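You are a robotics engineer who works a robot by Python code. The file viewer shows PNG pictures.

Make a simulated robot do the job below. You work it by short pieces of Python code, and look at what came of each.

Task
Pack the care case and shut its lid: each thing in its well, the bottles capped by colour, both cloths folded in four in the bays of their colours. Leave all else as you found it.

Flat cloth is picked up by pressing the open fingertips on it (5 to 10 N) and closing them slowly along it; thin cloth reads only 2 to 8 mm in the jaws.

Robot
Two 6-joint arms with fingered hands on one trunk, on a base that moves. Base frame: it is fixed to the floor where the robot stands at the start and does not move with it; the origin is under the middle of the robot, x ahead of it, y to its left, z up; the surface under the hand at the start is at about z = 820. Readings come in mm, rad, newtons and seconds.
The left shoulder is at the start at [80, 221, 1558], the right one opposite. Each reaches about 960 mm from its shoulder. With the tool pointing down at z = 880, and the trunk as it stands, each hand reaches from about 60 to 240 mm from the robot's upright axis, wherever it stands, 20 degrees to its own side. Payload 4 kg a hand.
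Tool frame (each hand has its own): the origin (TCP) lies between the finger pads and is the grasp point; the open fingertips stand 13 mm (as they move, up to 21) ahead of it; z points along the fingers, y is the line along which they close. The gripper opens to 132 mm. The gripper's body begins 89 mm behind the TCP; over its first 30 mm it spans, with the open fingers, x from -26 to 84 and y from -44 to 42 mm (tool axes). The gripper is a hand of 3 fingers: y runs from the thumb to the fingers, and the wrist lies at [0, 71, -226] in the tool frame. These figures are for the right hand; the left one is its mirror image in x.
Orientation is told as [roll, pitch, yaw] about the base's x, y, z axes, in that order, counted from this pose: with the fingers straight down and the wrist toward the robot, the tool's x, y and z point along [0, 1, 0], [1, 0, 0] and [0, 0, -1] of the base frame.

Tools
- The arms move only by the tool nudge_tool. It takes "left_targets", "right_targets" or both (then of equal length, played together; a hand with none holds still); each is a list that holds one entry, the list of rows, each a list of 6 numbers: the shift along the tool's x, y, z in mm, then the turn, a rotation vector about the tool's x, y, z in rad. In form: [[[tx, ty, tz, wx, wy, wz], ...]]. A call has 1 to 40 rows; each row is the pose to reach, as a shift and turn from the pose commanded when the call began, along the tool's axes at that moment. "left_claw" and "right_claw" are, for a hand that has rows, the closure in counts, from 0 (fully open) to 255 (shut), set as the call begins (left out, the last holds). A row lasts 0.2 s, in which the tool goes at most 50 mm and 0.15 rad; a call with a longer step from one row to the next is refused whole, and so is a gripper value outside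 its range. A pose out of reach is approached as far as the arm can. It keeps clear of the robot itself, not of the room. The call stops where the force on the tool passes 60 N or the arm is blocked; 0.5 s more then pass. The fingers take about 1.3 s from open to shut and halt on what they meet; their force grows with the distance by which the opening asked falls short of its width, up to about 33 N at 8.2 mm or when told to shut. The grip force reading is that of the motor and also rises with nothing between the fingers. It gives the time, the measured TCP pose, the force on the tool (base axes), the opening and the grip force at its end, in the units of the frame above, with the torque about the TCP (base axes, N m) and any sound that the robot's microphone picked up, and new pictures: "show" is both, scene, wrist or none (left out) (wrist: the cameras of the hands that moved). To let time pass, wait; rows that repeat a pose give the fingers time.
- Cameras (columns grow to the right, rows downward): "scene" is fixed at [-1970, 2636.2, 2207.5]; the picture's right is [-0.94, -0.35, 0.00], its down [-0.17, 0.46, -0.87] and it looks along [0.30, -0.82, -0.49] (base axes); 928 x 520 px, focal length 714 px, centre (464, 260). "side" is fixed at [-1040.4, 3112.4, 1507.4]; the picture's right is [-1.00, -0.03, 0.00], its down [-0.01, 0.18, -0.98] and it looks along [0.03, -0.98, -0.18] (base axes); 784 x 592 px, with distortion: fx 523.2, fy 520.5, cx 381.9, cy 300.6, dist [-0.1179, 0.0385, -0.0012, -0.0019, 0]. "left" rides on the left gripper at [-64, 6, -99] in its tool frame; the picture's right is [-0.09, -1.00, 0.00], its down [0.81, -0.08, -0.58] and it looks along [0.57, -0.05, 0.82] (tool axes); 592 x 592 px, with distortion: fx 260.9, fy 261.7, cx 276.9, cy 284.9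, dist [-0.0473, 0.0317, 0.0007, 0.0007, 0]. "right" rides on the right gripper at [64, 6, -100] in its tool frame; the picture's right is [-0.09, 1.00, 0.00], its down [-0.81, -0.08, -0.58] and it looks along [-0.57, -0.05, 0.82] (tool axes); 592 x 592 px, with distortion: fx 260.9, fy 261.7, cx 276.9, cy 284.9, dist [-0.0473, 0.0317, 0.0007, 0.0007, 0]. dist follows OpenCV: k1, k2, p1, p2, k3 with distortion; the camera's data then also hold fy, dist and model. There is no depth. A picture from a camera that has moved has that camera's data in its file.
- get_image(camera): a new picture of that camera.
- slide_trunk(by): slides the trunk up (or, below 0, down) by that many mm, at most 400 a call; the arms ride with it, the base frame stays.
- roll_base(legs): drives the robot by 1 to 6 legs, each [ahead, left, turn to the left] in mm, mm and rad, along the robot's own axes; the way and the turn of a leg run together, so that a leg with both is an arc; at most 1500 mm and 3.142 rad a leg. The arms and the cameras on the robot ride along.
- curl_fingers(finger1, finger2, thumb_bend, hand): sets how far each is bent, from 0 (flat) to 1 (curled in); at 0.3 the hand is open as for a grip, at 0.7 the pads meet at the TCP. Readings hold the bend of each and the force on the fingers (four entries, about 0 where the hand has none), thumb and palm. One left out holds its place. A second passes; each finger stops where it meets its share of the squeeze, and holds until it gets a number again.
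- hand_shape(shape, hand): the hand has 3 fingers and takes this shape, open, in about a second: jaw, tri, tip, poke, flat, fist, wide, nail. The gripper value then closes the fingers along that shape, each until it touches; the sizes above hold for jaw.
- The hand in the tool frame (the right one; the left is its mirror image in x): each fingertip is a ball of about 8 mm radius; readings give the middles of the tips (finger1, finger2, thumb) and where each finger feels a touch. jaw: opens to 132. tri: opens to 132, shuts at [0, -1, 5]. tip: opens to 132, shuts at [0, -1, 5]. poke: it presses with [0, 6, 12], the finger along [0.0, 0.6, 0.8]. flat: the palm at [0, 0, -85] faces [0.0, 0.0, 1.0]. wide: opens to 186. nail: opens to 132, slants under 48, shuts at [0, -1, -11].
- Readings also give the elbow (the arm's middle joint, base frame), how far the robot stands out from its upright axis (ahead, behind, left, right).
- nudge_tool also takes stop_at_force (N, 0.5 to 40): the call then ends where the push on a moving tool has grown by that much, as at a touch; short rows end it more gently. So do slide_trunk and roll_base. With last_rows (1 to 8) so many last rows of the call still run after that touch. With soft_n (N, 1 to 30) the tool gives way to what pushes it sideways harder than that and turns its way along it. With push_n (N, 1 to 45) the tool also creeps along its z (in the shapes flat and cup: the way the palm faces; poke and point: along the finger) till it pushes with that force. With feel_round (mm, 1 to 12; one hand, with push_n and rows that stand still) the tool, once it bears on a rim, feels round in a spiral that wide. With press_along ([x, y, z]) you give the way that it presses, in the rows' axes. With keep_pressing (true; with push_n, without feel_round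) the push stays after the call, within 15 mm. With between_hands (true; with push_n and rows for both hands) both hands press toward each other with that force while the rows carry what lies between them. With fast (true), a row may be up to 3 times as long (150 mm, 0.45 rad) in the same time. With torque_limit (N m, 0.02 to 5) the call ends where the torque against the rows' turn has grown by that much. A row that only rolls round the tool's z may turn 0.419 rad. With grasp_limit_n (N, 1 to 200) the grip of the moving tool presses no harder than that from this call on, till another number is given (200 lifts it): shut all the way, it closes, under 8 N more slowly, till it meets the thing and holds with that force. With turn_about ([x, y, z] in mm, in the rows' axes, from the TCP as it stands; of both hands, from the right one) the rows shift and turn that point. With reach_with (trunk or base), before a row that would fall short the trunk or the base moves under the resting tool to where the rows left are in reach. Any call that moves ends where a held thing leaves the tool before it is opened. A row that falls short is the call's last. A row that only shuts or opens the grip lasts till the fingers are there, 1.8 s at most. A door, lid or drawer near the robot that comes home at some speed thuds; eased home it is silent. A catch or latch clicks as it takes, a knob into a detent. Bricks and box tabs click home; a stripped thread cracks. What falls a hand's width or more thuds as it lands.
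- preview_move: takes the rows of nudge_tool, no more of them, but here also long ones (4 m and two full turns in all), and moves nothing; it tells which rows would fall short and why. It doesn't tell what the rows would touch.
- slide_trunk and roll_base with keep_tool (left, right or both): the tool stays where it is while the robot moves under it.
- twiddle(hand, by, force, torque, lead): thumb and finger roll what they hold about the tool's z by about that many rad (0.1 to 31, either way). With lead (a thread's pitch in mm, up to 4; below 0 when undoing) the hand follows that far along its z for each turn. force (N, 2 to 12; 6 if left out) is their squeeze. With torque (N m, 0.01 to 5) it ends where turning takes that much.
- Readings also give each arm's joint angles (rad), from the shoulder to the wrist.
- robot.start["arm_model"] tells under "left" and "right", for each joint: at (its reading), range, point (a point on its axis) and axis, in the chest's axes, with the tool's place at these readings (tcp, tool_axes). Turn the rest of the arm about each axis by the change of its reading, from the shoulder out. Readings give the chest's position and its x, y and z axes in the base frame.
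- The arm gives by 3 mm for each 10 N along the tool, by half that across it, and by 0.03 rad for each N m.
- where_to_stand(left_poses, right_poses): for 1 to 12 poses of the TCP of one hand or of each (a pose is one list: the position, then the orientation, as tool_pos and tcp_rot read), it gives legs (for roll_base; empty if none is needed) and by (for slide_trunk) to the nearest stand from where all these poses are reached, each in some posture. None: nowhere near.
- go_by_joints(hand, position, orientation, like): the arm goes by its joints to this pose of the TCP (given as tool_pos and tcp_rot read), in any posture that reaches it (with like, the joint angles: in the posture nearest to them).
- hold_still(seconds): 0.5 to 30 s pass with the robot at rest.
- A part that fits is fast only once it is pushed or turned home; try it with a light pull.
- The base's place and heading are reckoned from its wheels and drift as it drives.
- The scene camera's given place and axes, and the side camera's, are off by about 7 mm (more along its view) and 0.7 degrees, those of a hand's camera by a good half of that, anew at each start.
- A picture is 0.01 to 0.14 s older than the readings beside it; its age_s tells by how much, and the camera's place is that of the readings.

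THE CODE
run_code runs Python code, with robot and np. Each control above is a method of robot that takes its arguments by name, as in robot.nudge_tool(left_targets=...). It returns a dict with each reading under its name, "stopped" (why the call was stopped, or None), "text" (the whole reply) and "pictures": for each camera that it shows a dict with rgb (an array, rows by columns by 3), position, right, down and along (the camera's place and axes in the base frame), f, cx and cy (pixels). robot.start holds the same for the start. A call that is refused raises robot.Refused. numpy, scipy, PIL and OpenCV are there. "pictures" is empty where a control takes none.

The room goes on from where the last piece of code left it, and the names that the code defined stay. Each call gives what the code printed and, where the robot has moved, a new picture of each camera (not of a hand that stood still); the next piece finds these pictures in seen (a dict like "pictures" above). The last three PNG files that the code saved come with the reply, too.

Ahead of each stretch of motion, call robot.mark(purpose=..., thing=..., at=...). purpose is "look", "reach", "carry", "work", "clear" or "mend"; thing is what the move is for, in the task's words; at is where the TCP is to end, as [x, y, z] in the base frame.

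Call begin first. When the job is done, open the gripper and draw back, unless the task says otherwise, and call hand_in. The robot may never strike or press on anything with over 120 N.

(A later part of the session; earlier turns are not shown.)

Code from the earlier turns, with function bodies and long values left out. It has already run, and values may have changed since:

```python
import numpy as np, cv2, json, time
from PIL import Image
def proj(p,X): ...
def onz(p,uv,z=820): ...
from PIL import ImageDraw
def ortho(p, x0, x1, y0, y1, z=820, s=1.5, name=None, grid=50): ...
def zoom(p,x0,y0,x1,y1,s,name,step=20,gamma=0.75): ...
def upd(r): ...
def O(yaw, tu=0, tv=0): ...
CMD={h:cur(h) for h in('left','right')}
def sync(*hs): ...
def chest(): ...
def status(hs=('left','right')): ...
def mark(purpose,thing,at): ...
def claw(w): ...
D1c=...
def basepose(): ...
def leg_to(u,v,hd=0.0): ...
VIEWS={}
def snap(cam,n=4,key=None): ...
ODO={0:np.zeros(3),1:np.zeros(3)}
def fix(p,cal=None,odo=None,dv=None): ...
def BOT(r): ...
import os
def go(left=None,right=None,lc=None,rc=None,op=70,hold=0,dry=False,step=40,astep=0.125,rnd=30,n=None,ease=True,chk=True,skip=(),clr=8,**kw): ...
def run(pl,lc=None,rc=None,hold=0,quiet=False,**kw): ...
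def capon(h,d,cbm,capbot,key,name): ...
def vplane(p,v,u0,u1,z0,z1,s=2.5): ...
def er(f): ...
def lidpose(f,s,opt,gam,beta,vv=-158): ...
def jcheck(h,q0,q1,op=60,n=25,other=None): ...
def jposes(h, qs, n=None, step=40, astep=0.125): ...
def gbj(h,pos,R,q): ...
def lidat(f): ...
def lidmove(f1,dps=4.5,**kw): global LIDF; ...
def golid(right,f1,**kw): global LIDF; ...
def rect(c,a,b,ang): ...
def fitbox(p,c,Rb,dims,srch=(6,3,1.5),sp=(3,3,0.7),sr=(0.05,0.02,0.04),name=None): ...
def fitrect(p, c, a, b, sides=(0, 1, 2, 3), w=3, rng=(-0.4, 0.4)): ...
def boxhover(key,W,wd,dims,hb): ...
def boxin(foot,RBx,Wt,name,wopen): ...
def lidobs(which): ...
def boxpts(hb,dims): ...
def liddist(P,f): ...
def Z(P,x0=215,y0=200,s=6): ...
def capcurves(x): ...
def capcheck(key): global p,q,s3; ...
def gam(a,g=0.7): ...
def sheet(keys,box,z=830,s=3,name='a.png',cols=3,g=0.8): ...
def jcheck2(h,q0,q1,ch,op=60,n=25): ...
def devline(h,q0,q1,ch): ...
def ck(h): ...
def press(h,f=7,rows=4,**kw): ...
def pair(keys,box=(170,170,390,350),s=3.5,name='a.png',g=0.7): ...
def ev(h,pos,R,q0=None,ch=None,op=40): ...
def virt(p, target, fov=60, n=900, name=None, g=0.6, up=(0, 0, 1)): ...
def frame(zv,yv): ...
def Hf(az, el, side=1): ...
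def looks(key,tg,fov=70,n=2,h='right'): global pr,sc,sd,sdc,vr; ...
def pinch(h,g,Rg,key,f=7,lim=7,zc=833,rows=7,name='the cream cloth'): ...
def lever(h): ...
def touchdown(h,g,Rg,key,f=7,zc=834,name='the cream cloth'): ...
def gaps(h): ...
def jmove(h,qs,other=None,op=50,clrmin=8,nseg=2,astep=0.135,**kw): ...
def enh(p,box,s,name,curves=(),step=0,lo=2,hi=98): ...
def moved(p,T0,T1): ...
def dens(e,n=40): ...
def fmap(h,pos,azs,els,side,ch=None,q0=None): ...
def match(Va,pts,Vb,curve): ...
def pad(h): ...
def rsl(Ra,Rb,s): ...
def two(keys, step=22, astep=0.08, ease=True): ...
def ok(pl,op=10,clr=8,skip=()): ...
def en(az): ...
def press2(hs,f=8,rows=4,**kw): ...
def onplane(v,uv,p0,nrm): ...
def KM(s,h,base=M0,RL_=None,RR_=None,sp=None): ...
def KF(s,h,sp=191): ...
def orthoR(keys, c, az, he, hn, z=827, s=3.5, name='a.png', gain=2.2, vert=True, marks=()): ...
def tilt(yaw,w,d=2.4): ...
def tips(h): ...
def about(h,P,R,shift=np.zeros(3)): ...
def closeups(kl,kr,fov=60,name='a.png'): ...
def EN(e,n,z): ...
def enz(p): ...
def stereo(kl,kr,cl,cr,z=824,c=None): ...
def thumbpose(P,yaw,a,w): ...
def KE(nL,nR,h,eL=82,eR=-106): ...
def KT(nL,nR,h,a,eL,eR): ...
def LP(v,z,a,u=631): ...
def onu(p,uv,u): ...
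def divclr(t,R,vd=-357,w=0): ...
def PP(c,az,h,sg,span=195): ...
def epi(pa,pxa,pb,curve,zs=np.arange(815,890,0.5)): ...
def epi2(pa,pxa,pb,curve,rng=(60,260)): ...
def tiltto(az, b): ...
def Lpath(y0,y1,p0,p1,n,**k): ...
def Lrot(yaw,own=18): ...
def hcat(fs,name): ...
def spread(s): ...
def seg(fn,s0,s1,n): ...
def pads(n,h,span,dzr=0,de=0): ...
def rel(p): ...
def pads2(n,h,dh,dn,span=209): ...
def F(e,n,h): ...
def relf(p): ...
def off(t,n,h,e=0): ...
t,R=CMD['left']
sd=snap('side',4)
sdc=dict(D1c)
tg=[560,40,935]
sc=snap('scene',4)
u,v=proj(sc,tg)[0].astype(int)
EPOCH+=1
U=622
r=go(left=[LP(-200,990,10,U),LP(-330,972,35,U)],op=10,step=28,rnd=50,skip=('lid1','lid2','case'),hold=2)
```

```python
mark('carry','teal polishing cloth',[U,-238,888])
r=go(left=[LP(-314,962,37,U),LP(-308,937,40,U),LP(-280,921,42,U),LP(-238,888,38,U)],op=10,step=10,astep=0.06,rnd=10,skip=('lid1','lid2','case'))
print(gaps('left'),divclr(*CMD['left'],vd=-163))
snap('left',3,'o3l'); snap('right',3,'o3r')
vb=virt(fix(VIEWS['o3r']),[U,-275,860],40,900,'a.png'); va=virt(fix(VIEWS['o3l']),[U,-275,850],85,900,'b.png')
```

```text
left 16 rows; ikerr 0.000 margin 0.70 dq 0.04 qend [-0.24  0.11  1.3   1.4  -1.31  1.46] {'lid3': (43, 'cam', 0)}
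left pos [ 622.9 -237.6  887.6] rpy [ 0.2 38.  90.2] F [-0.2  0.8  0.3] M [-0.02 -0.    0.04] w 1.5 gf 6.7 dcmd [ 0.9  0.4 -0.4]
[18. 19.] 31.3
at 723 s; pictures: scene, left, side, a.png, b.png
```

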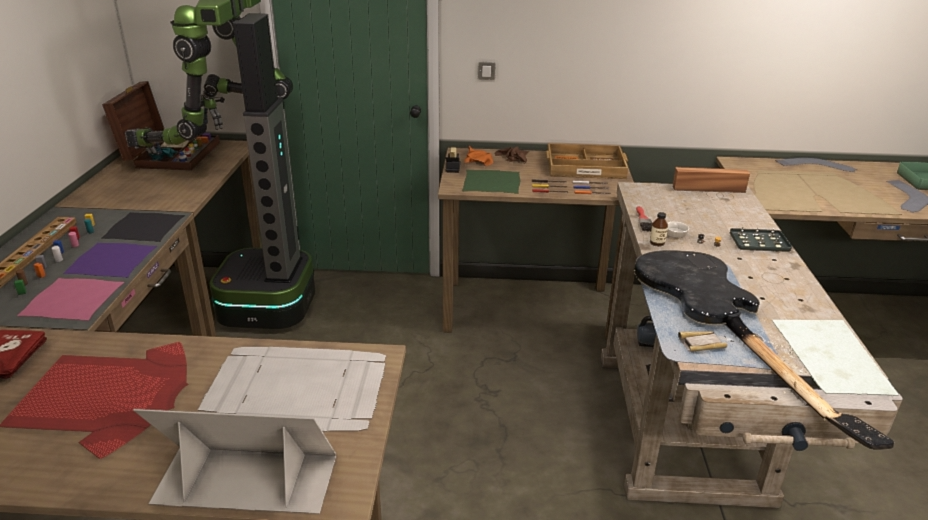

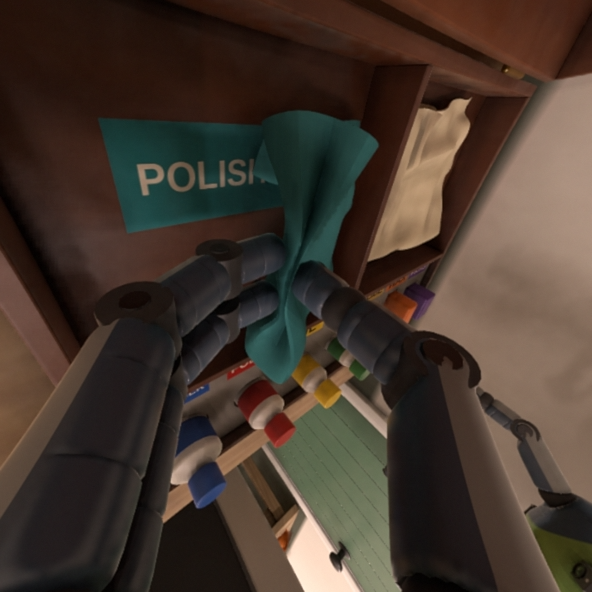

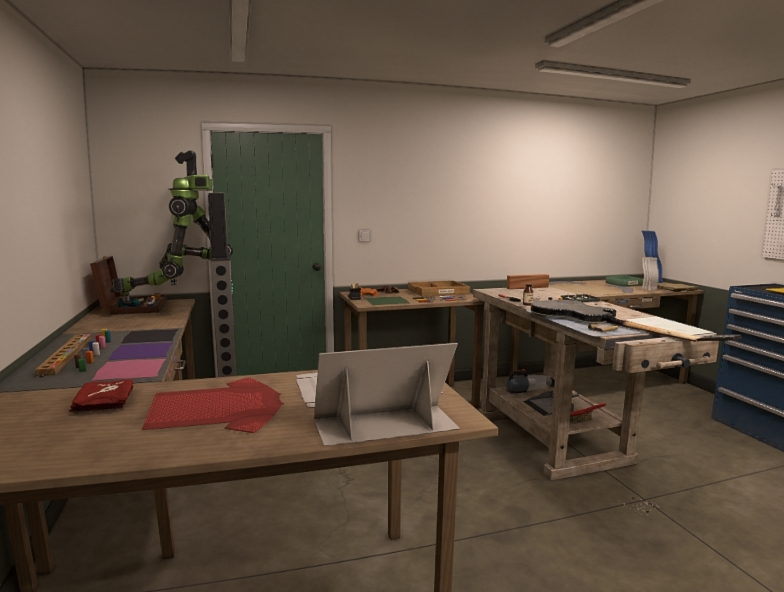

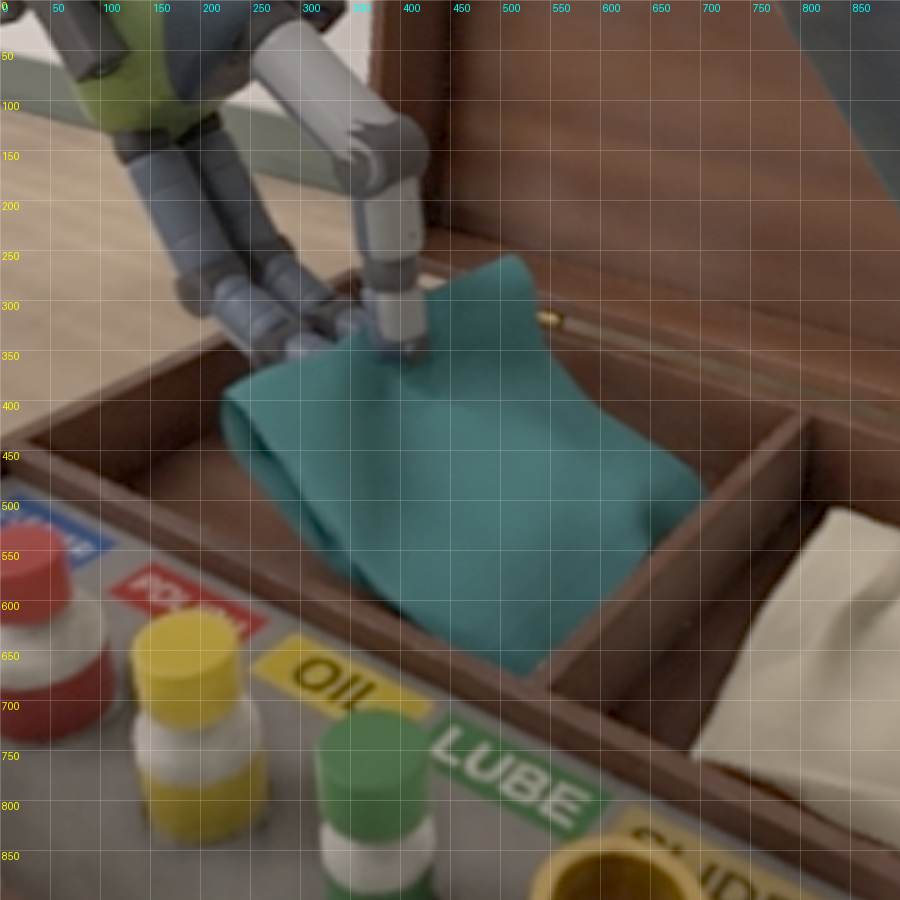

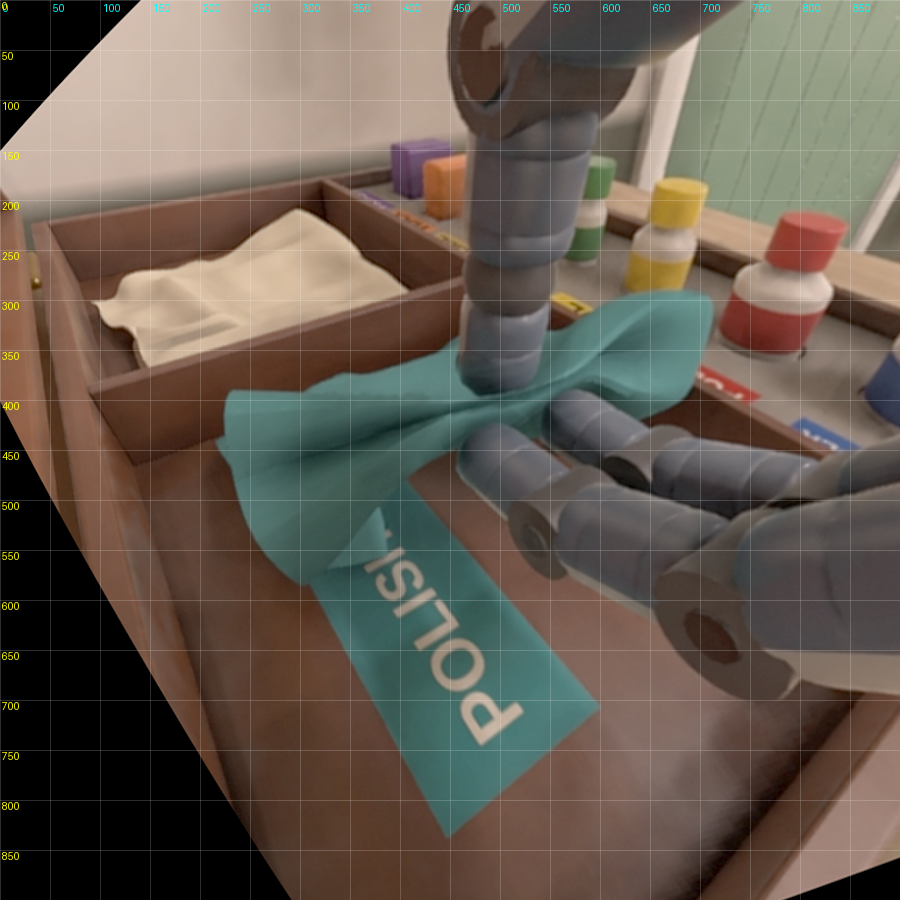

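```python
snap('left',8,'o3l'); pl_=fix(VIEWS['o3l']); print(pl_['position'])
va=virt(pl_,[660,-275,845],40,900); I=(255*(np.clip(va['rgb'],0,255)/255.)**0.6); I=np.clip((I-60)*2.2,0,255).astype(np.uint8); va2=dict(va); va2['rgb']=I; zoom(va2,0,0,900,900,1,'a.png',step=50,gamma=1)
vv=virt(pl_,[U,-275,850],85,900)
for px in [(385,565),(380,510),(330,568),(300,583),(235,470),(218,443),(228,393)]: print(px,[onz(vv,px,z).round() for z in(829,840,860,890)])
```

```text
[ 686.29 -181.56  954.13]
(385, 565) [array([ 654., -263.,  829.]), array([ 657., -256.,  840.]), array([ 662., -243.,  860.]), array([ 670., -223.,  890.])]
(380, 510) [array([ 645., -283.,  829.]), array([ 649., -274.,  840.]), array([ 655., -258.,  860.]), array([ 665., -233.,  890.])]
(330, 568) [array([ 668., -271.,  829.]), array([ 670., -263.,  840.]), array([ 673., -249.,  860.]), array([ 677., -228.,  890.])]
(300, 583) [array([ 677., -271.,  829.]), array([ 678., -264.,  840.]), array([ 680., -249.,  860.]), array([ 682., -228.,  890.])]
(235, 470) [array([ 679., -329.,  829.]), array([ 680., -316.,  840.]), array([ 681., -292.,  860.]), array([ 683., -257.,  890.])]
(218, 443) [array([ 680., -347.,  829.]), array([ 680., -333.,  840.]), array([ 682., -306.,  860.]), array([ 683., -267.,  890.])]
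(228, 393) [array([ 667., -378.,  829.]), array([ 669., -361.,  840.]), array([ 672., -329.,  860.]), array([ 677., -282.,  890.])]
at 723 s; pictures: a.png
```

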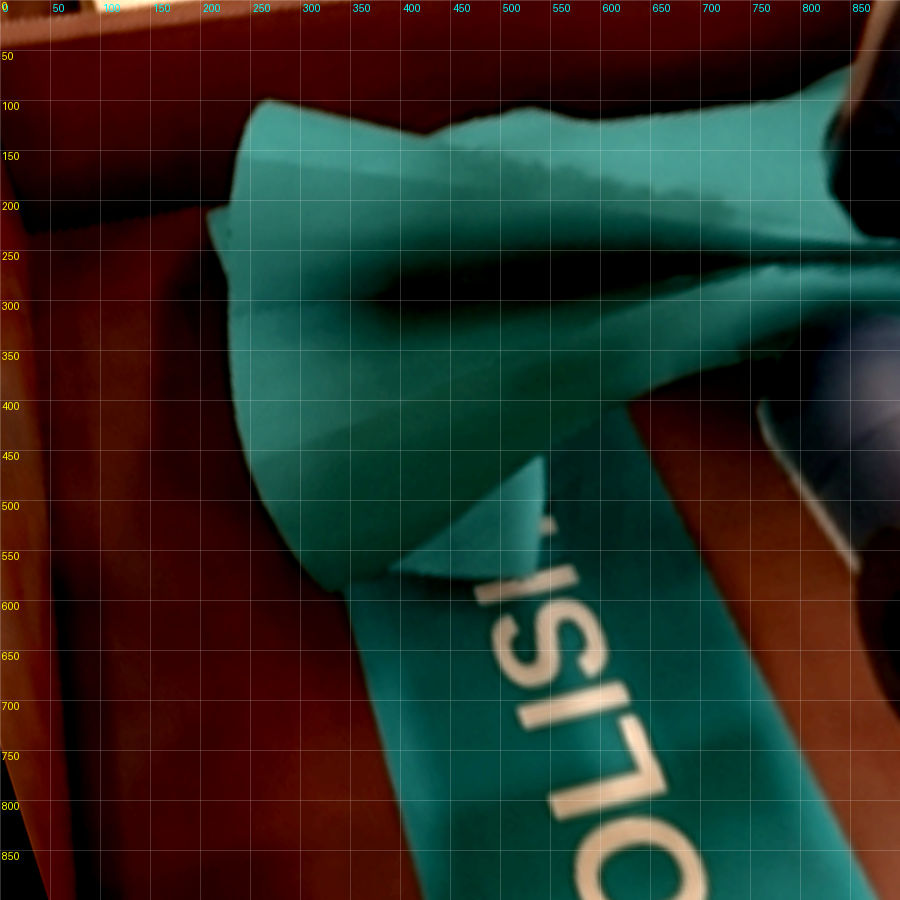

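```python
mark('mend','teal polishing cloth',[U,-105,945])
W=[LP(-232,945,25,U),LP(-200,985,10,U),LP(-120,985,-10,U),LP(-100,948,-25,U)]
r=go(left=W,op=10,step=26,astep=0.09,rnd=30,skip=('lid1','lid2','case'),hold=2)
print(gaps('left'))
snap('left',3,'o4l'); snap('right',3,'o4r')
vb=virt(fix(VIEWS['o4r']),[U,-110,900],32,900,'a.png'); va=virt(fix(VIEWS['o4l']),[U,-110,890],85,900,'b.png')
```

```text
left 15 rows; ikerr 0.000 margin 0.25 dq 0.13 qend [-0.43  0.17  1.69  0.24 -1.75  2.06] {'lid3': (39, 'cam', 5)}
left pos [ 624.5 -102.2  947.3] rpy [  0.1 -25.1  90.2] F [ 1.6 -0.1 -0.2] M [ 0.02 -0.01  0.02] w 1.2 gf 6.4 dcmd [ 2.5 -2.2 -0.7]
[19.3 19.2]
at 727 s; pictures: scene, left, side, a.png, b.png
```

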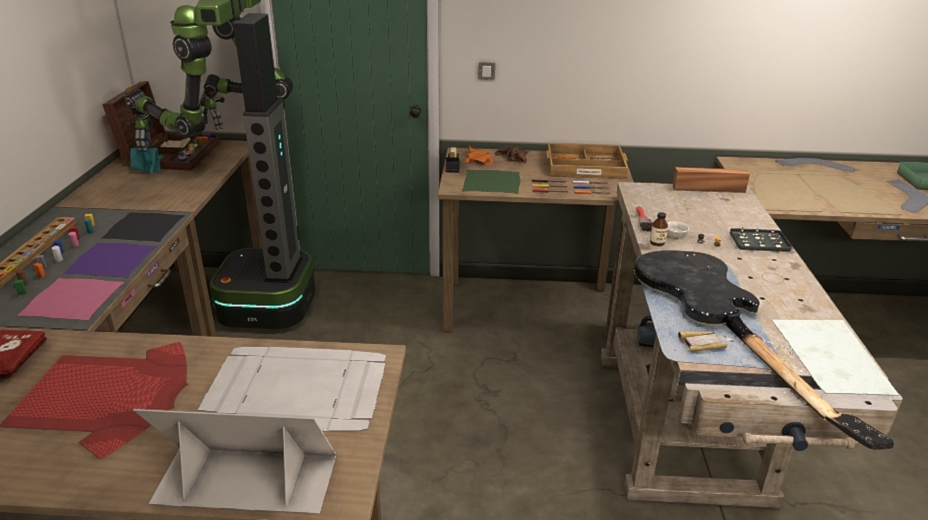

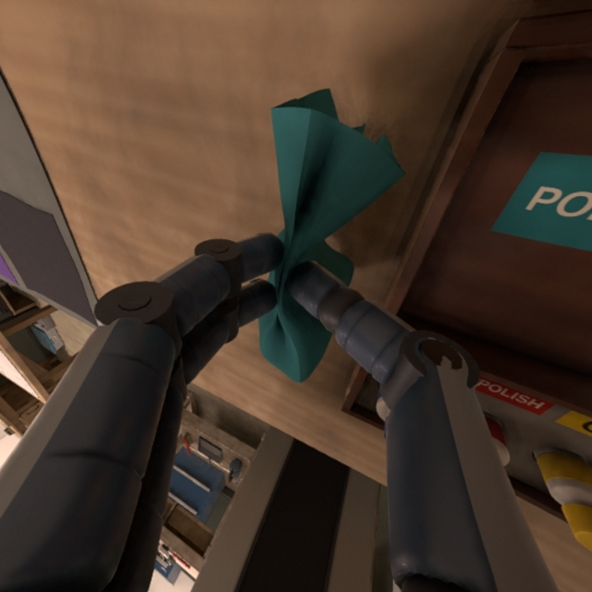

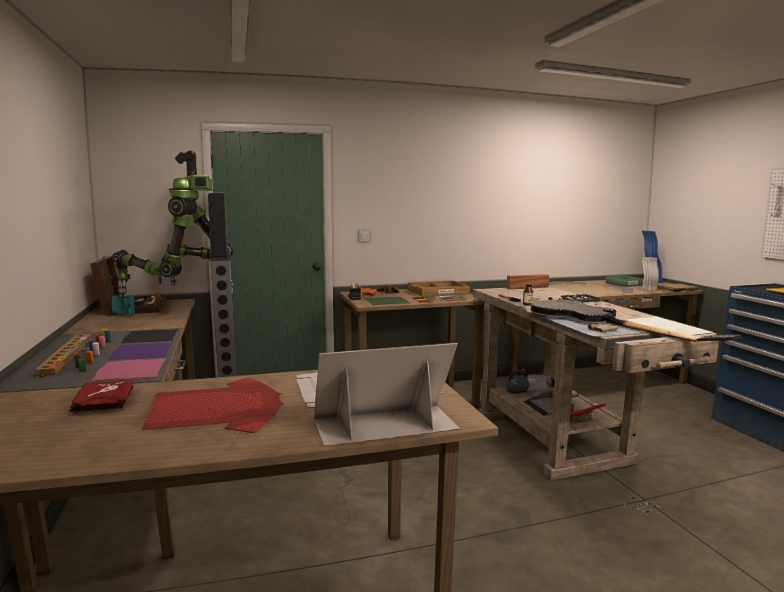

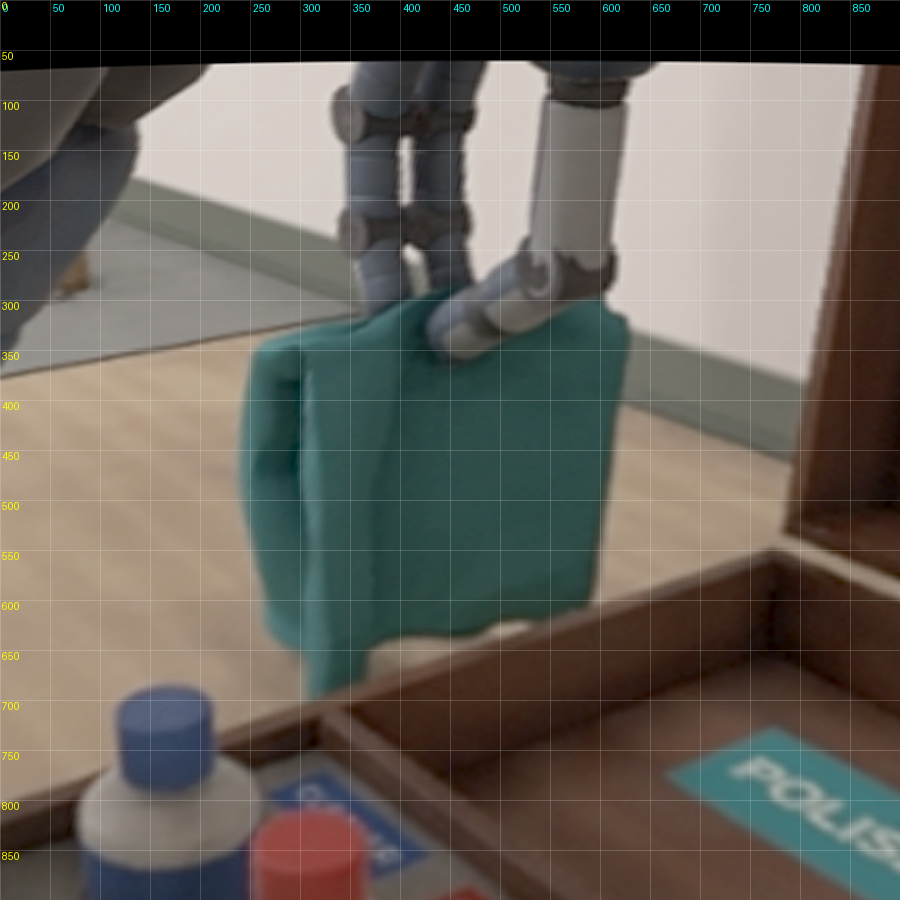

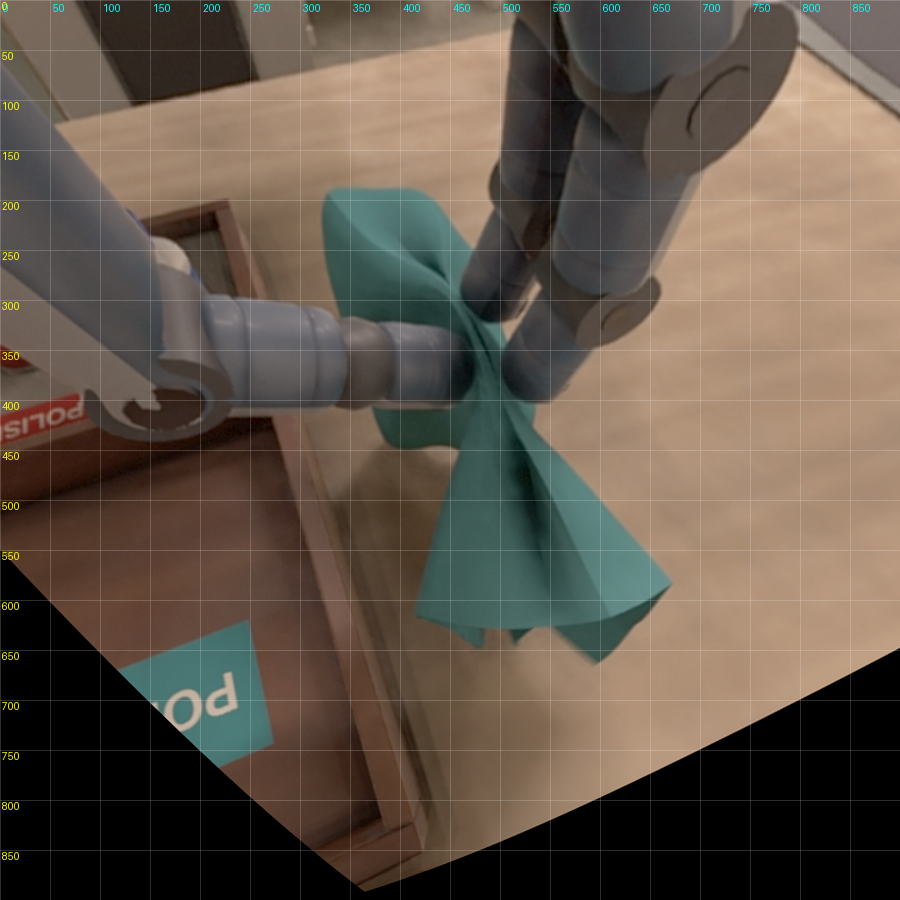

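```python
mark('carry','teal polishing cloth',[U,-272,884])
W=[LP(-130,938,-28,U),LP(-190,932,-32,U),LP(-235,912,-34,U),LP(-272,884,-32,U)]
r=go(left=W,op=10,step=13,astep=0.06,rnd=15,skip=('lid1','lid2','case'))
print(gaps('left'))
snap('left',3,'o5l'); snap('right',3,'o5r')
vb=virt(fix(VIEWS['o5r']),[U,-245,860],36,900,'a.png'); va=virt(fix(VIEWS['o5l']),[U,-240,850],85,900,'b.png')
```

```text
left 17 rows; ikerr 0.000 margin 0.27 dq 0.05 qend [-0.77  0.51  0.99  0.1  -1.41  2.33] {}
left pos [ 623.2 -272.5  885.5] rpy [ -0.2 -32.   90. ] F [ 0.1  0.6 -0.2] M [ 0.   -0.03  0.01] w 1.2 gf 6.6 dcmd [ 1.2 -0.5  1.5]
[19.3 19.2]
at 731 s; pictures: scene, left, side, a.png, b.png
```

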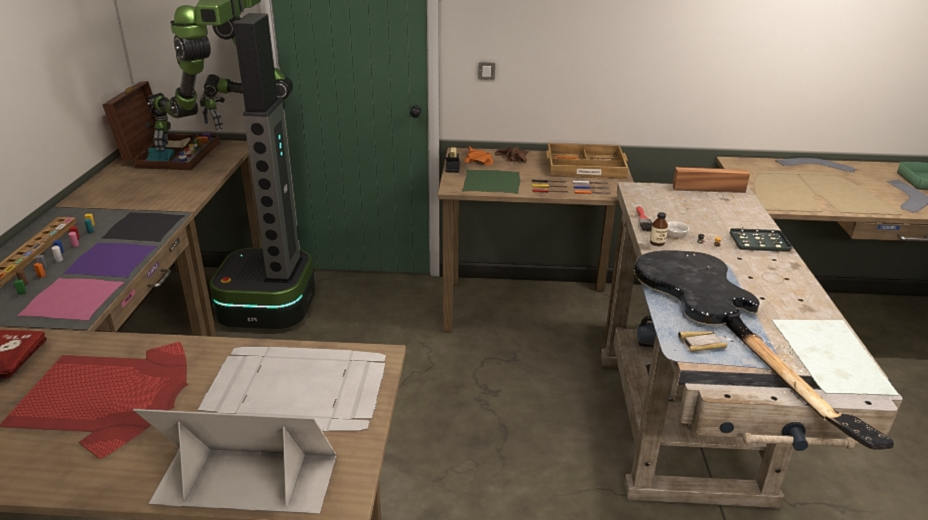

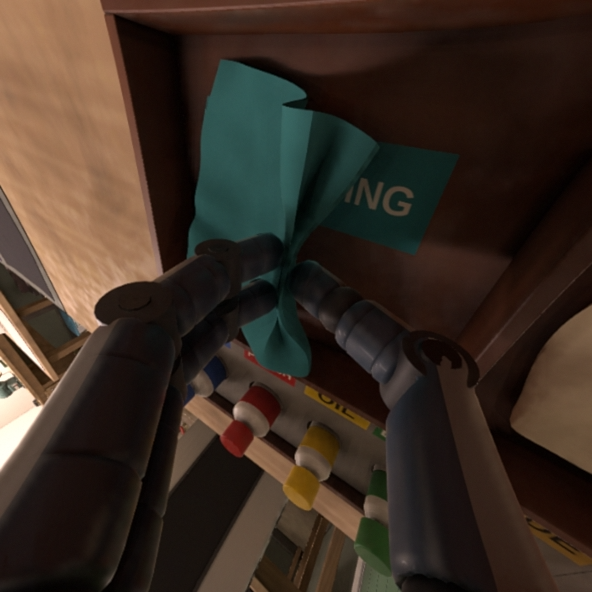

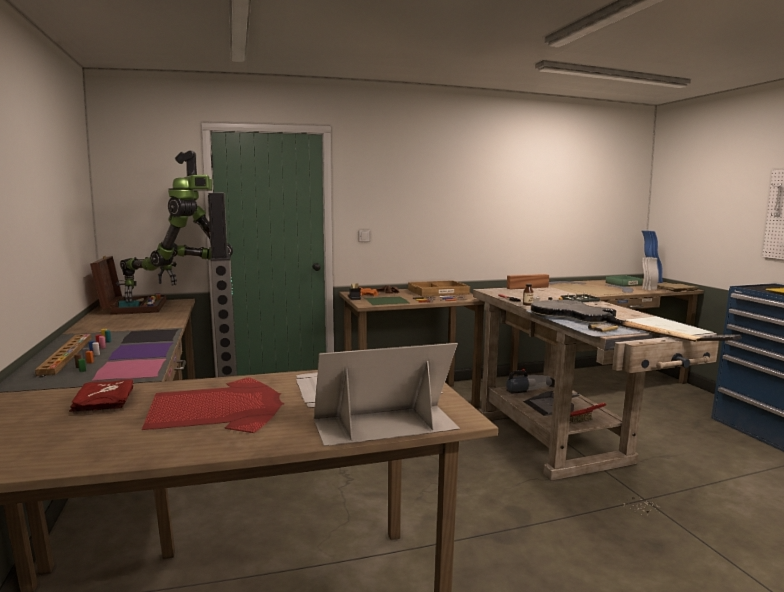

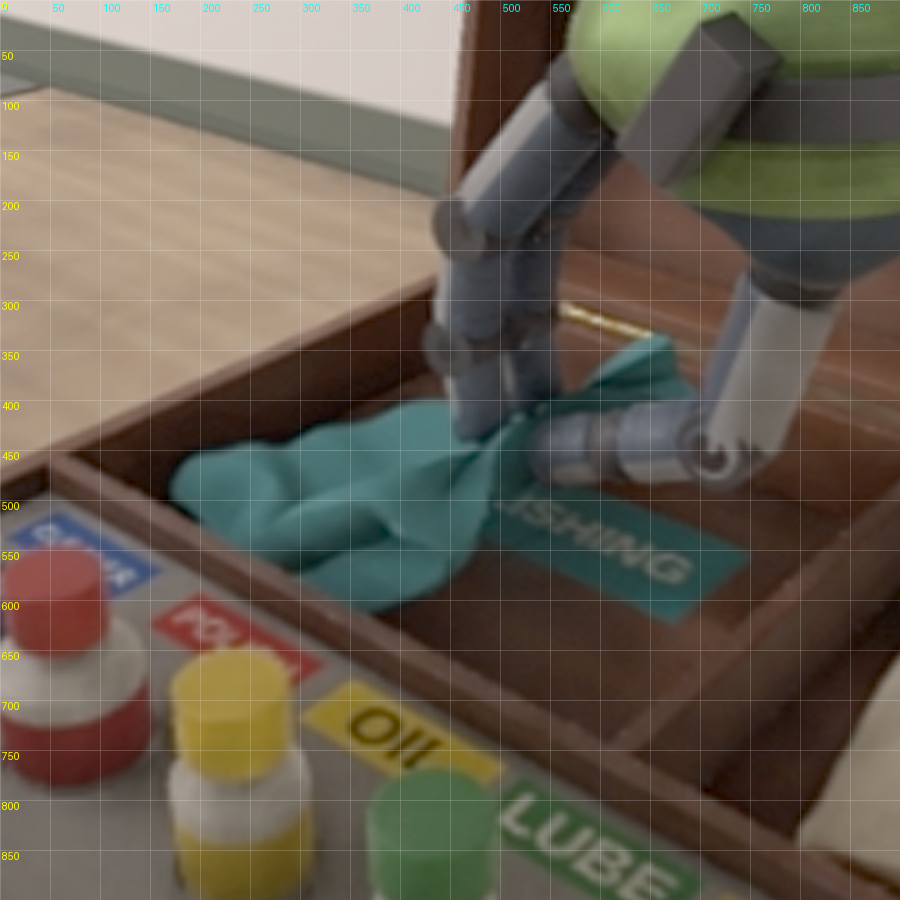

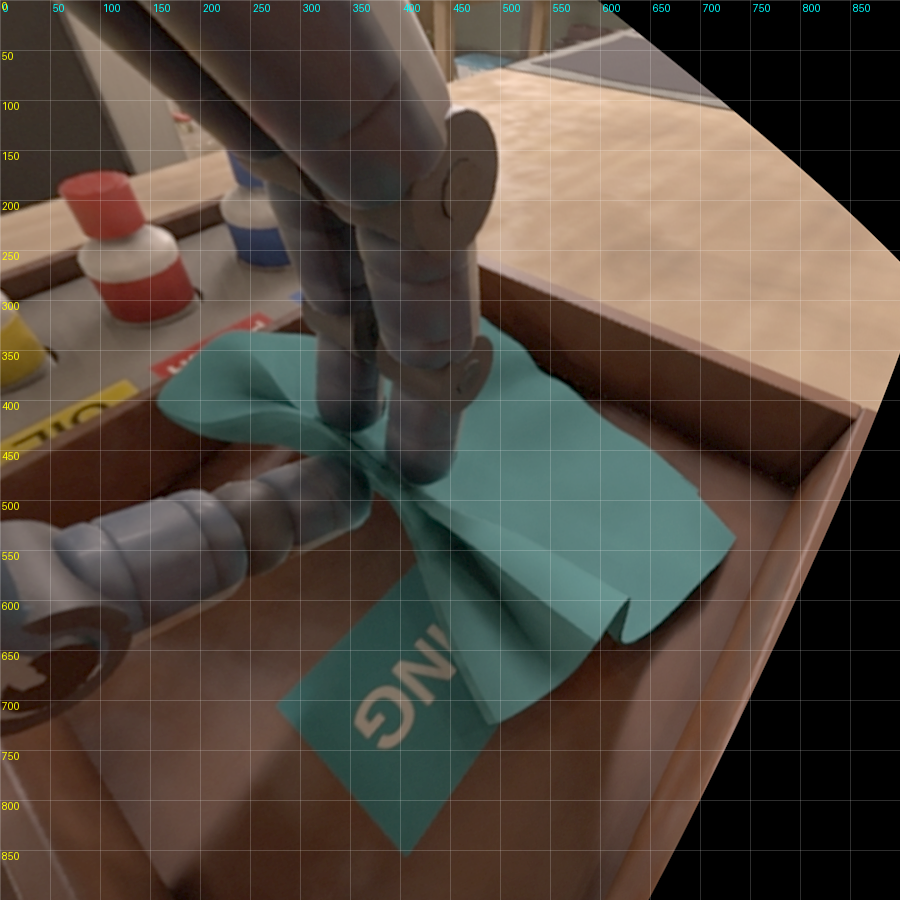

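```python
mark('carry','teal polishing cloth',[U,-296,858])
r=go(left=[LP(-287,870,-24,U),LP(-296,858,-12,U)],op=10,step=6,astep=0.07,rnd=5,skip=('lid1','lid2','case'),stop_at_force=5)
snap('left',1,'o6l'); snap('right',1,'o6r')
mark('clear','teal polishing cloth',[U,-300,925])
W=[LP(-295,860,-12,U),LP(-295,863,-12,U),LP(-299,868,-10,U),LP(-307,878,-7,U),LP(-313,893,-3,U),LP(-310,912,0,U),LP(-300,928,2,U)]
r=run({'left':W},lc=claw(26),hold=1)
snap('left',3,'o7l'); snap('right',3,'o7r')
vb=virt(fix(VIEWS['o7r']),[U,-260,850],36,900,'a.png'); sheet(['o7l'],(530,730,-370,-140),z=840,s=4,name='b.png',cols=1,g=0.55)
```

```text
left 9 rows; ikerr 0.000 margin 0.61 dq 0.05 qend [-0.68  0.38  1.13  0.4  -1.22  2.17] {'bench': (23, 'fing', 8)}
left pos [ 624.5 -295.3  858.5] rpy [ -0.3 -12.1  90.1] F [-0.  -0.1 -0.3] M [ 0.01  0.04 -0.02] w 1.2 gf 6.8 dcmd [2.5 0.7 0.5]
left pos [ 623.4 -299.2  927. ] rpy [ 0.2  1.9 90. ] F [-0.2  0.8  0. ] M [ 0.01 -0.    0.01] w 27.3 gf 0.0 dcmd [ 1.4  0.8 -1. ]
at 736 s; pictures: scene, left, side, a.png, b.png
```

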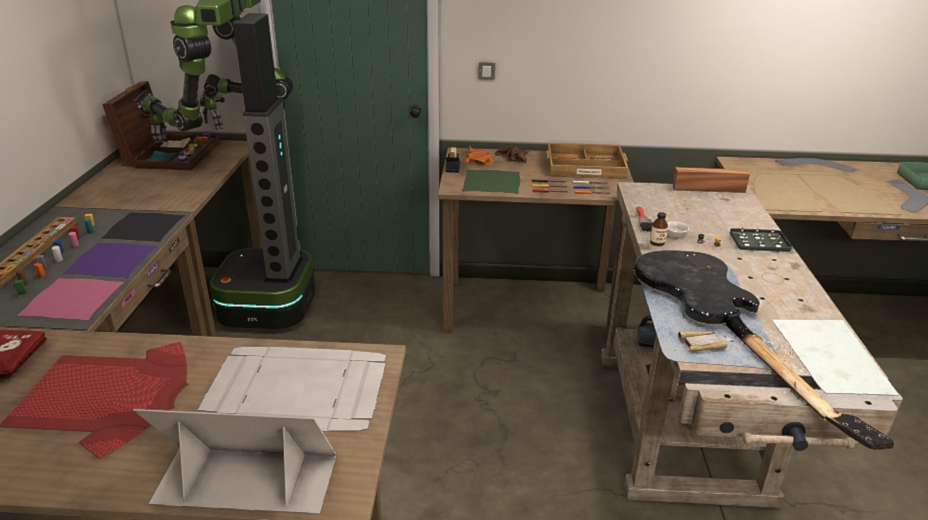

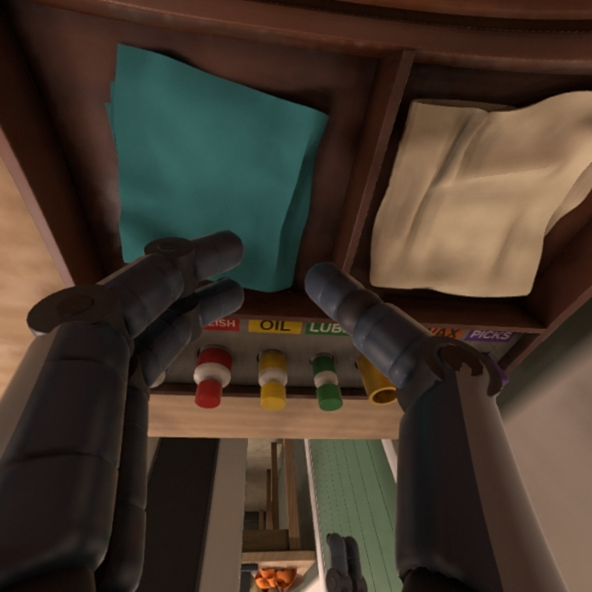

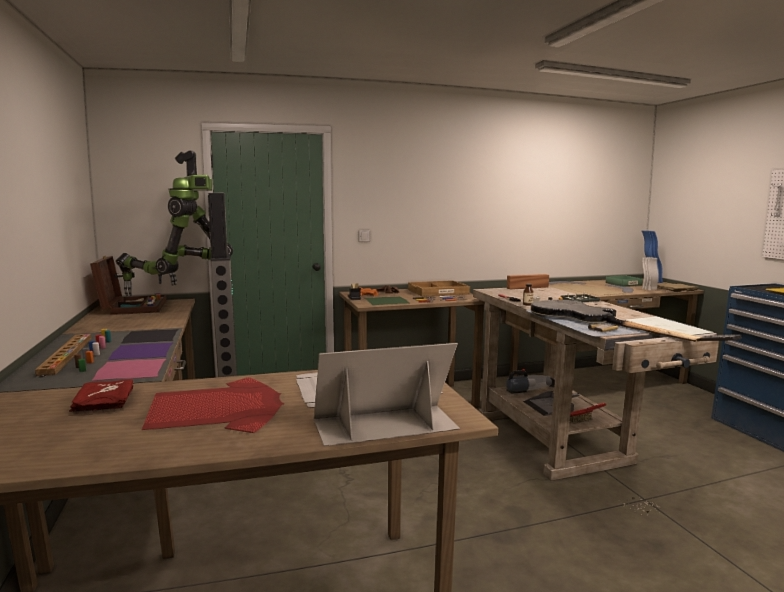

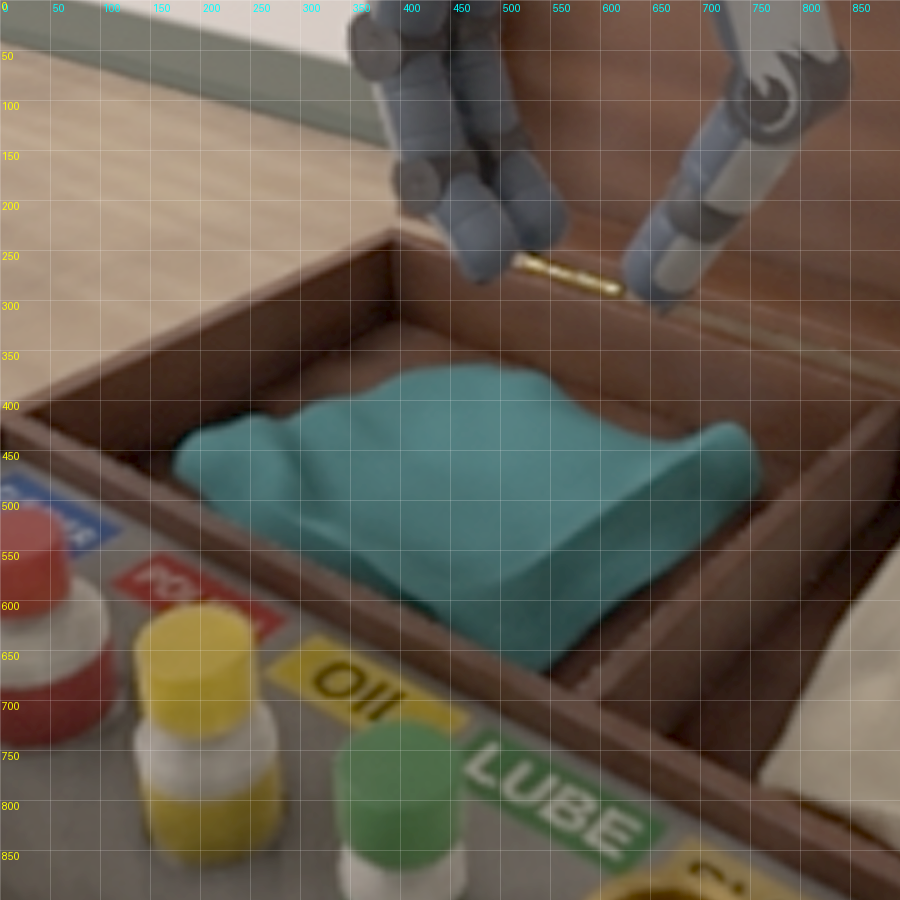

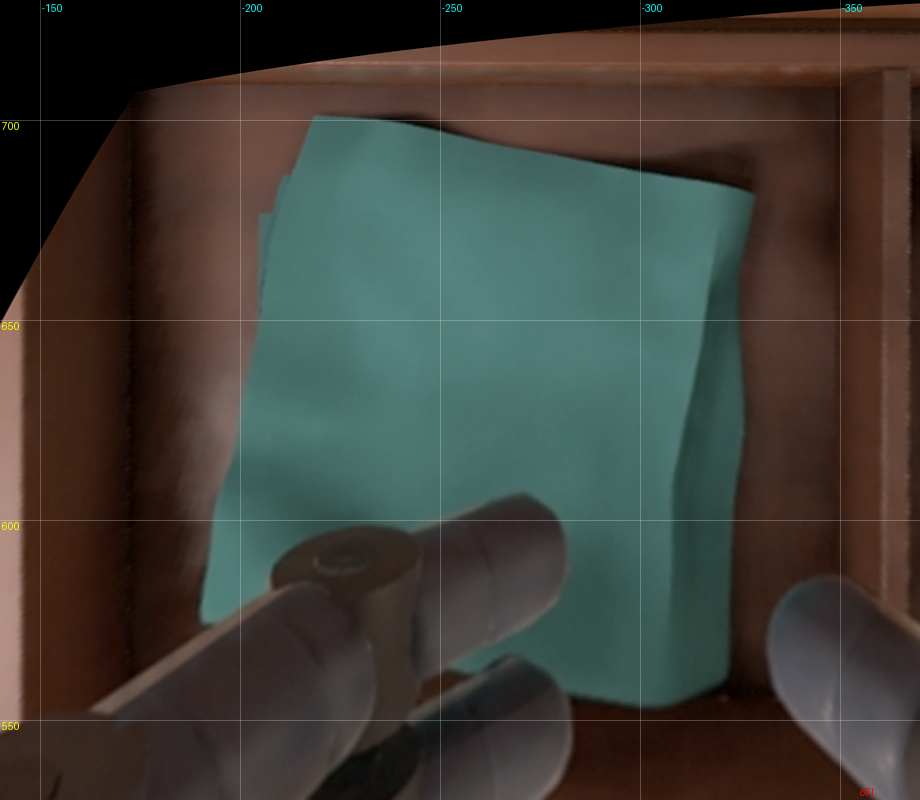

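```python
pl_=fix(VIEWS['o7l'])
for nm,px in [('farfold',(728,425)),('mid',(590,520)),('near',(480,582)),('bump',(480,367)),('nearleft',(250,416))]:
    print(nm,[(onz(vb,px,z).round(),proj(pl_,onz(vb,px,z)).round()[0]) for z in(845,852,859,866)])
zoom(VIEWS['o7l'],90,30,350,310,3.2,'a.png',step=20,gamma=0.45)
sheet(['j6l','j5l','j3l'],(640,720,-540,-460),z=835,s=6,name='b.png',cols=3,g=0.5)
```

```text
farfold [(array([ 692., -312.,  845.]), array([304.,  90.])), (array([ 681., -317.,  852.]), array([312., 116.])), (array([ 670., -323.,  859.]), array([320., 142.])), (array([ 659., -328.,  866.]), array([328., 167.]))]
mid [(array([ 623., -307.,  845.]), array([282., 214.])), (array([ 615., -313.,  852.]), array([289., 231.])), (array([ 606., -318.,  859.]), array([296., 248.])), (array([ 597., -323.,  866.]), array([303., 265.]))]
near [(array([ 583., -301.,  845.]), array([268., 265.])), (array([ 575., -306.,  852.]), array([274., 279.])), (array([ 568., -312.,  859.]), array([281., 292.])), (array([ 561., -317.,  866.]), array([288., 306.]))]
bump [(array([ 675., -231.,  845.]), array([151., 112.])), (array([ 664., -239.,  852.]), array([165., 137.])), (array([ 654., -246.,  859.]), array([178., 161.])), (array([ 644., -254.,  866.]), array([191., 185.]))]
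nearleft [(array([ 606., -195.,  845.]), array([116., 227.])), (array([ 598., -204.,  852.]), array([127., 243.])), (array([ 590., -213.,  859.]), array([139., 259.])), (array([ 581., -222.,  866.]), array([151., 276.]))]
at 736 s; pictures: a.png, b.png
```

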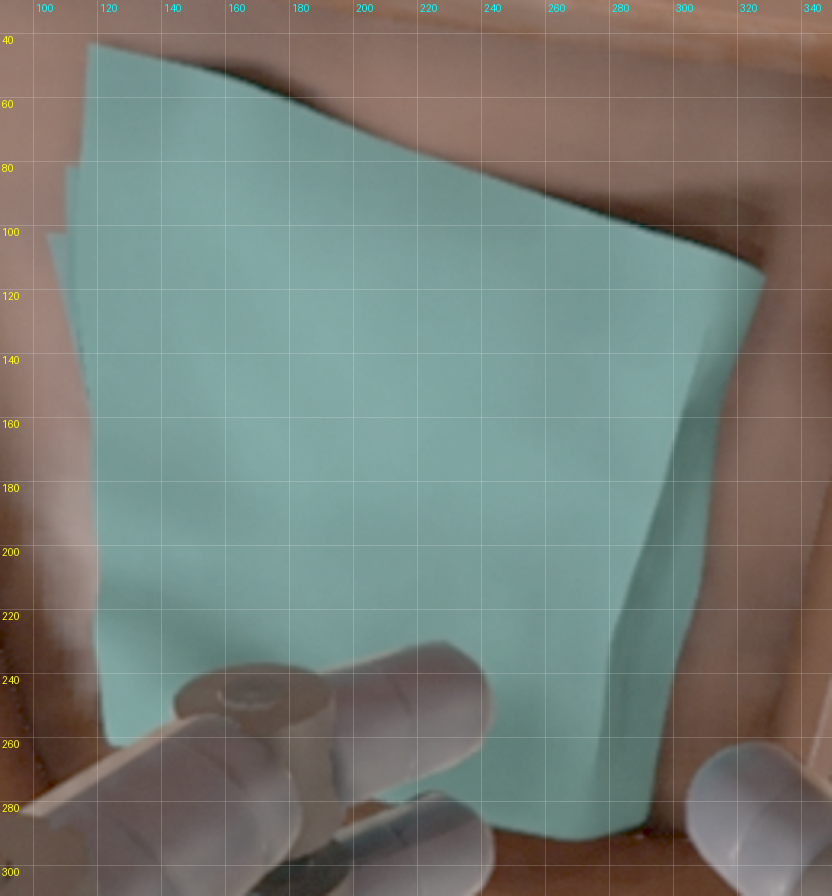

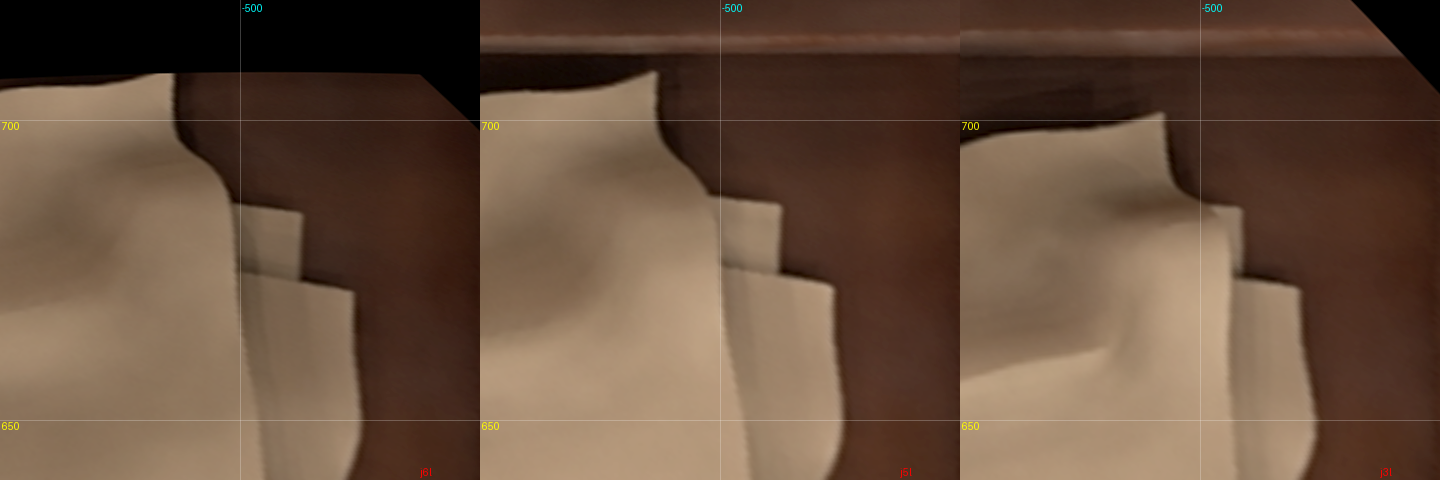

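```python
Rw=O(98); g=np.array([676,-417,845.])
print([ (g+Rw@np.array(p)).round() for p in([-12,26,5],[12,26,5],[0,-26,4])])
mark('work','cream flannel cloth',g)
r=go(left=[(np.array([655,-385,915.]),O(96)),(g+[0,0,36],Rw)],lc=claw(36),op=36,step=26,rnd=25,skip=('lid1','lid2','case'),clr=5)
snap('left',3,'p1l'); T=tips('left')
ortho(fix(VIEWS['p1l']),620,730,-540,-340,z=838,s=4.6,name='t.png',grid=20); im=Image.open('t.png').convert('RGB'); d=ImageDraw.Draw(im)
for p in T: x=(-340-p[1])*4.6; y=(730-p[0])*4.6; d.ellipse([x-37,y-37,x+37,y+37],outline=(255,0,0))
im.save('a.png'); os.remove('t.png'); print(T.round())
```

```text
[array([ 684., -390.,  840.]), array([ 660., -393.,  840.]), array([ 680., -443.,  841.])]
left 8 rows; ikerr 0.000 margin 0.60 dq 0.15 qend [-0.73  0.71  0.63  0.58 -0.86  2.16] {'lid3': (28, 'wrist', 7)}
left pos [ 677.8 -416.8  882.4] rpy [ 0.1 -0.1 98.1] F [ 0.5 -1.3  0.5] M [ 0.02 -0.03  0.01] w 36.6 gf 0.1 dcmd [1.8 0.2 1.4]
[[ 686. -389.  878.]
 [ 662. -393.  877.]
 [ 681. -443.  879.]]
at 738 s; pictures: scene, left, side, a.png
```

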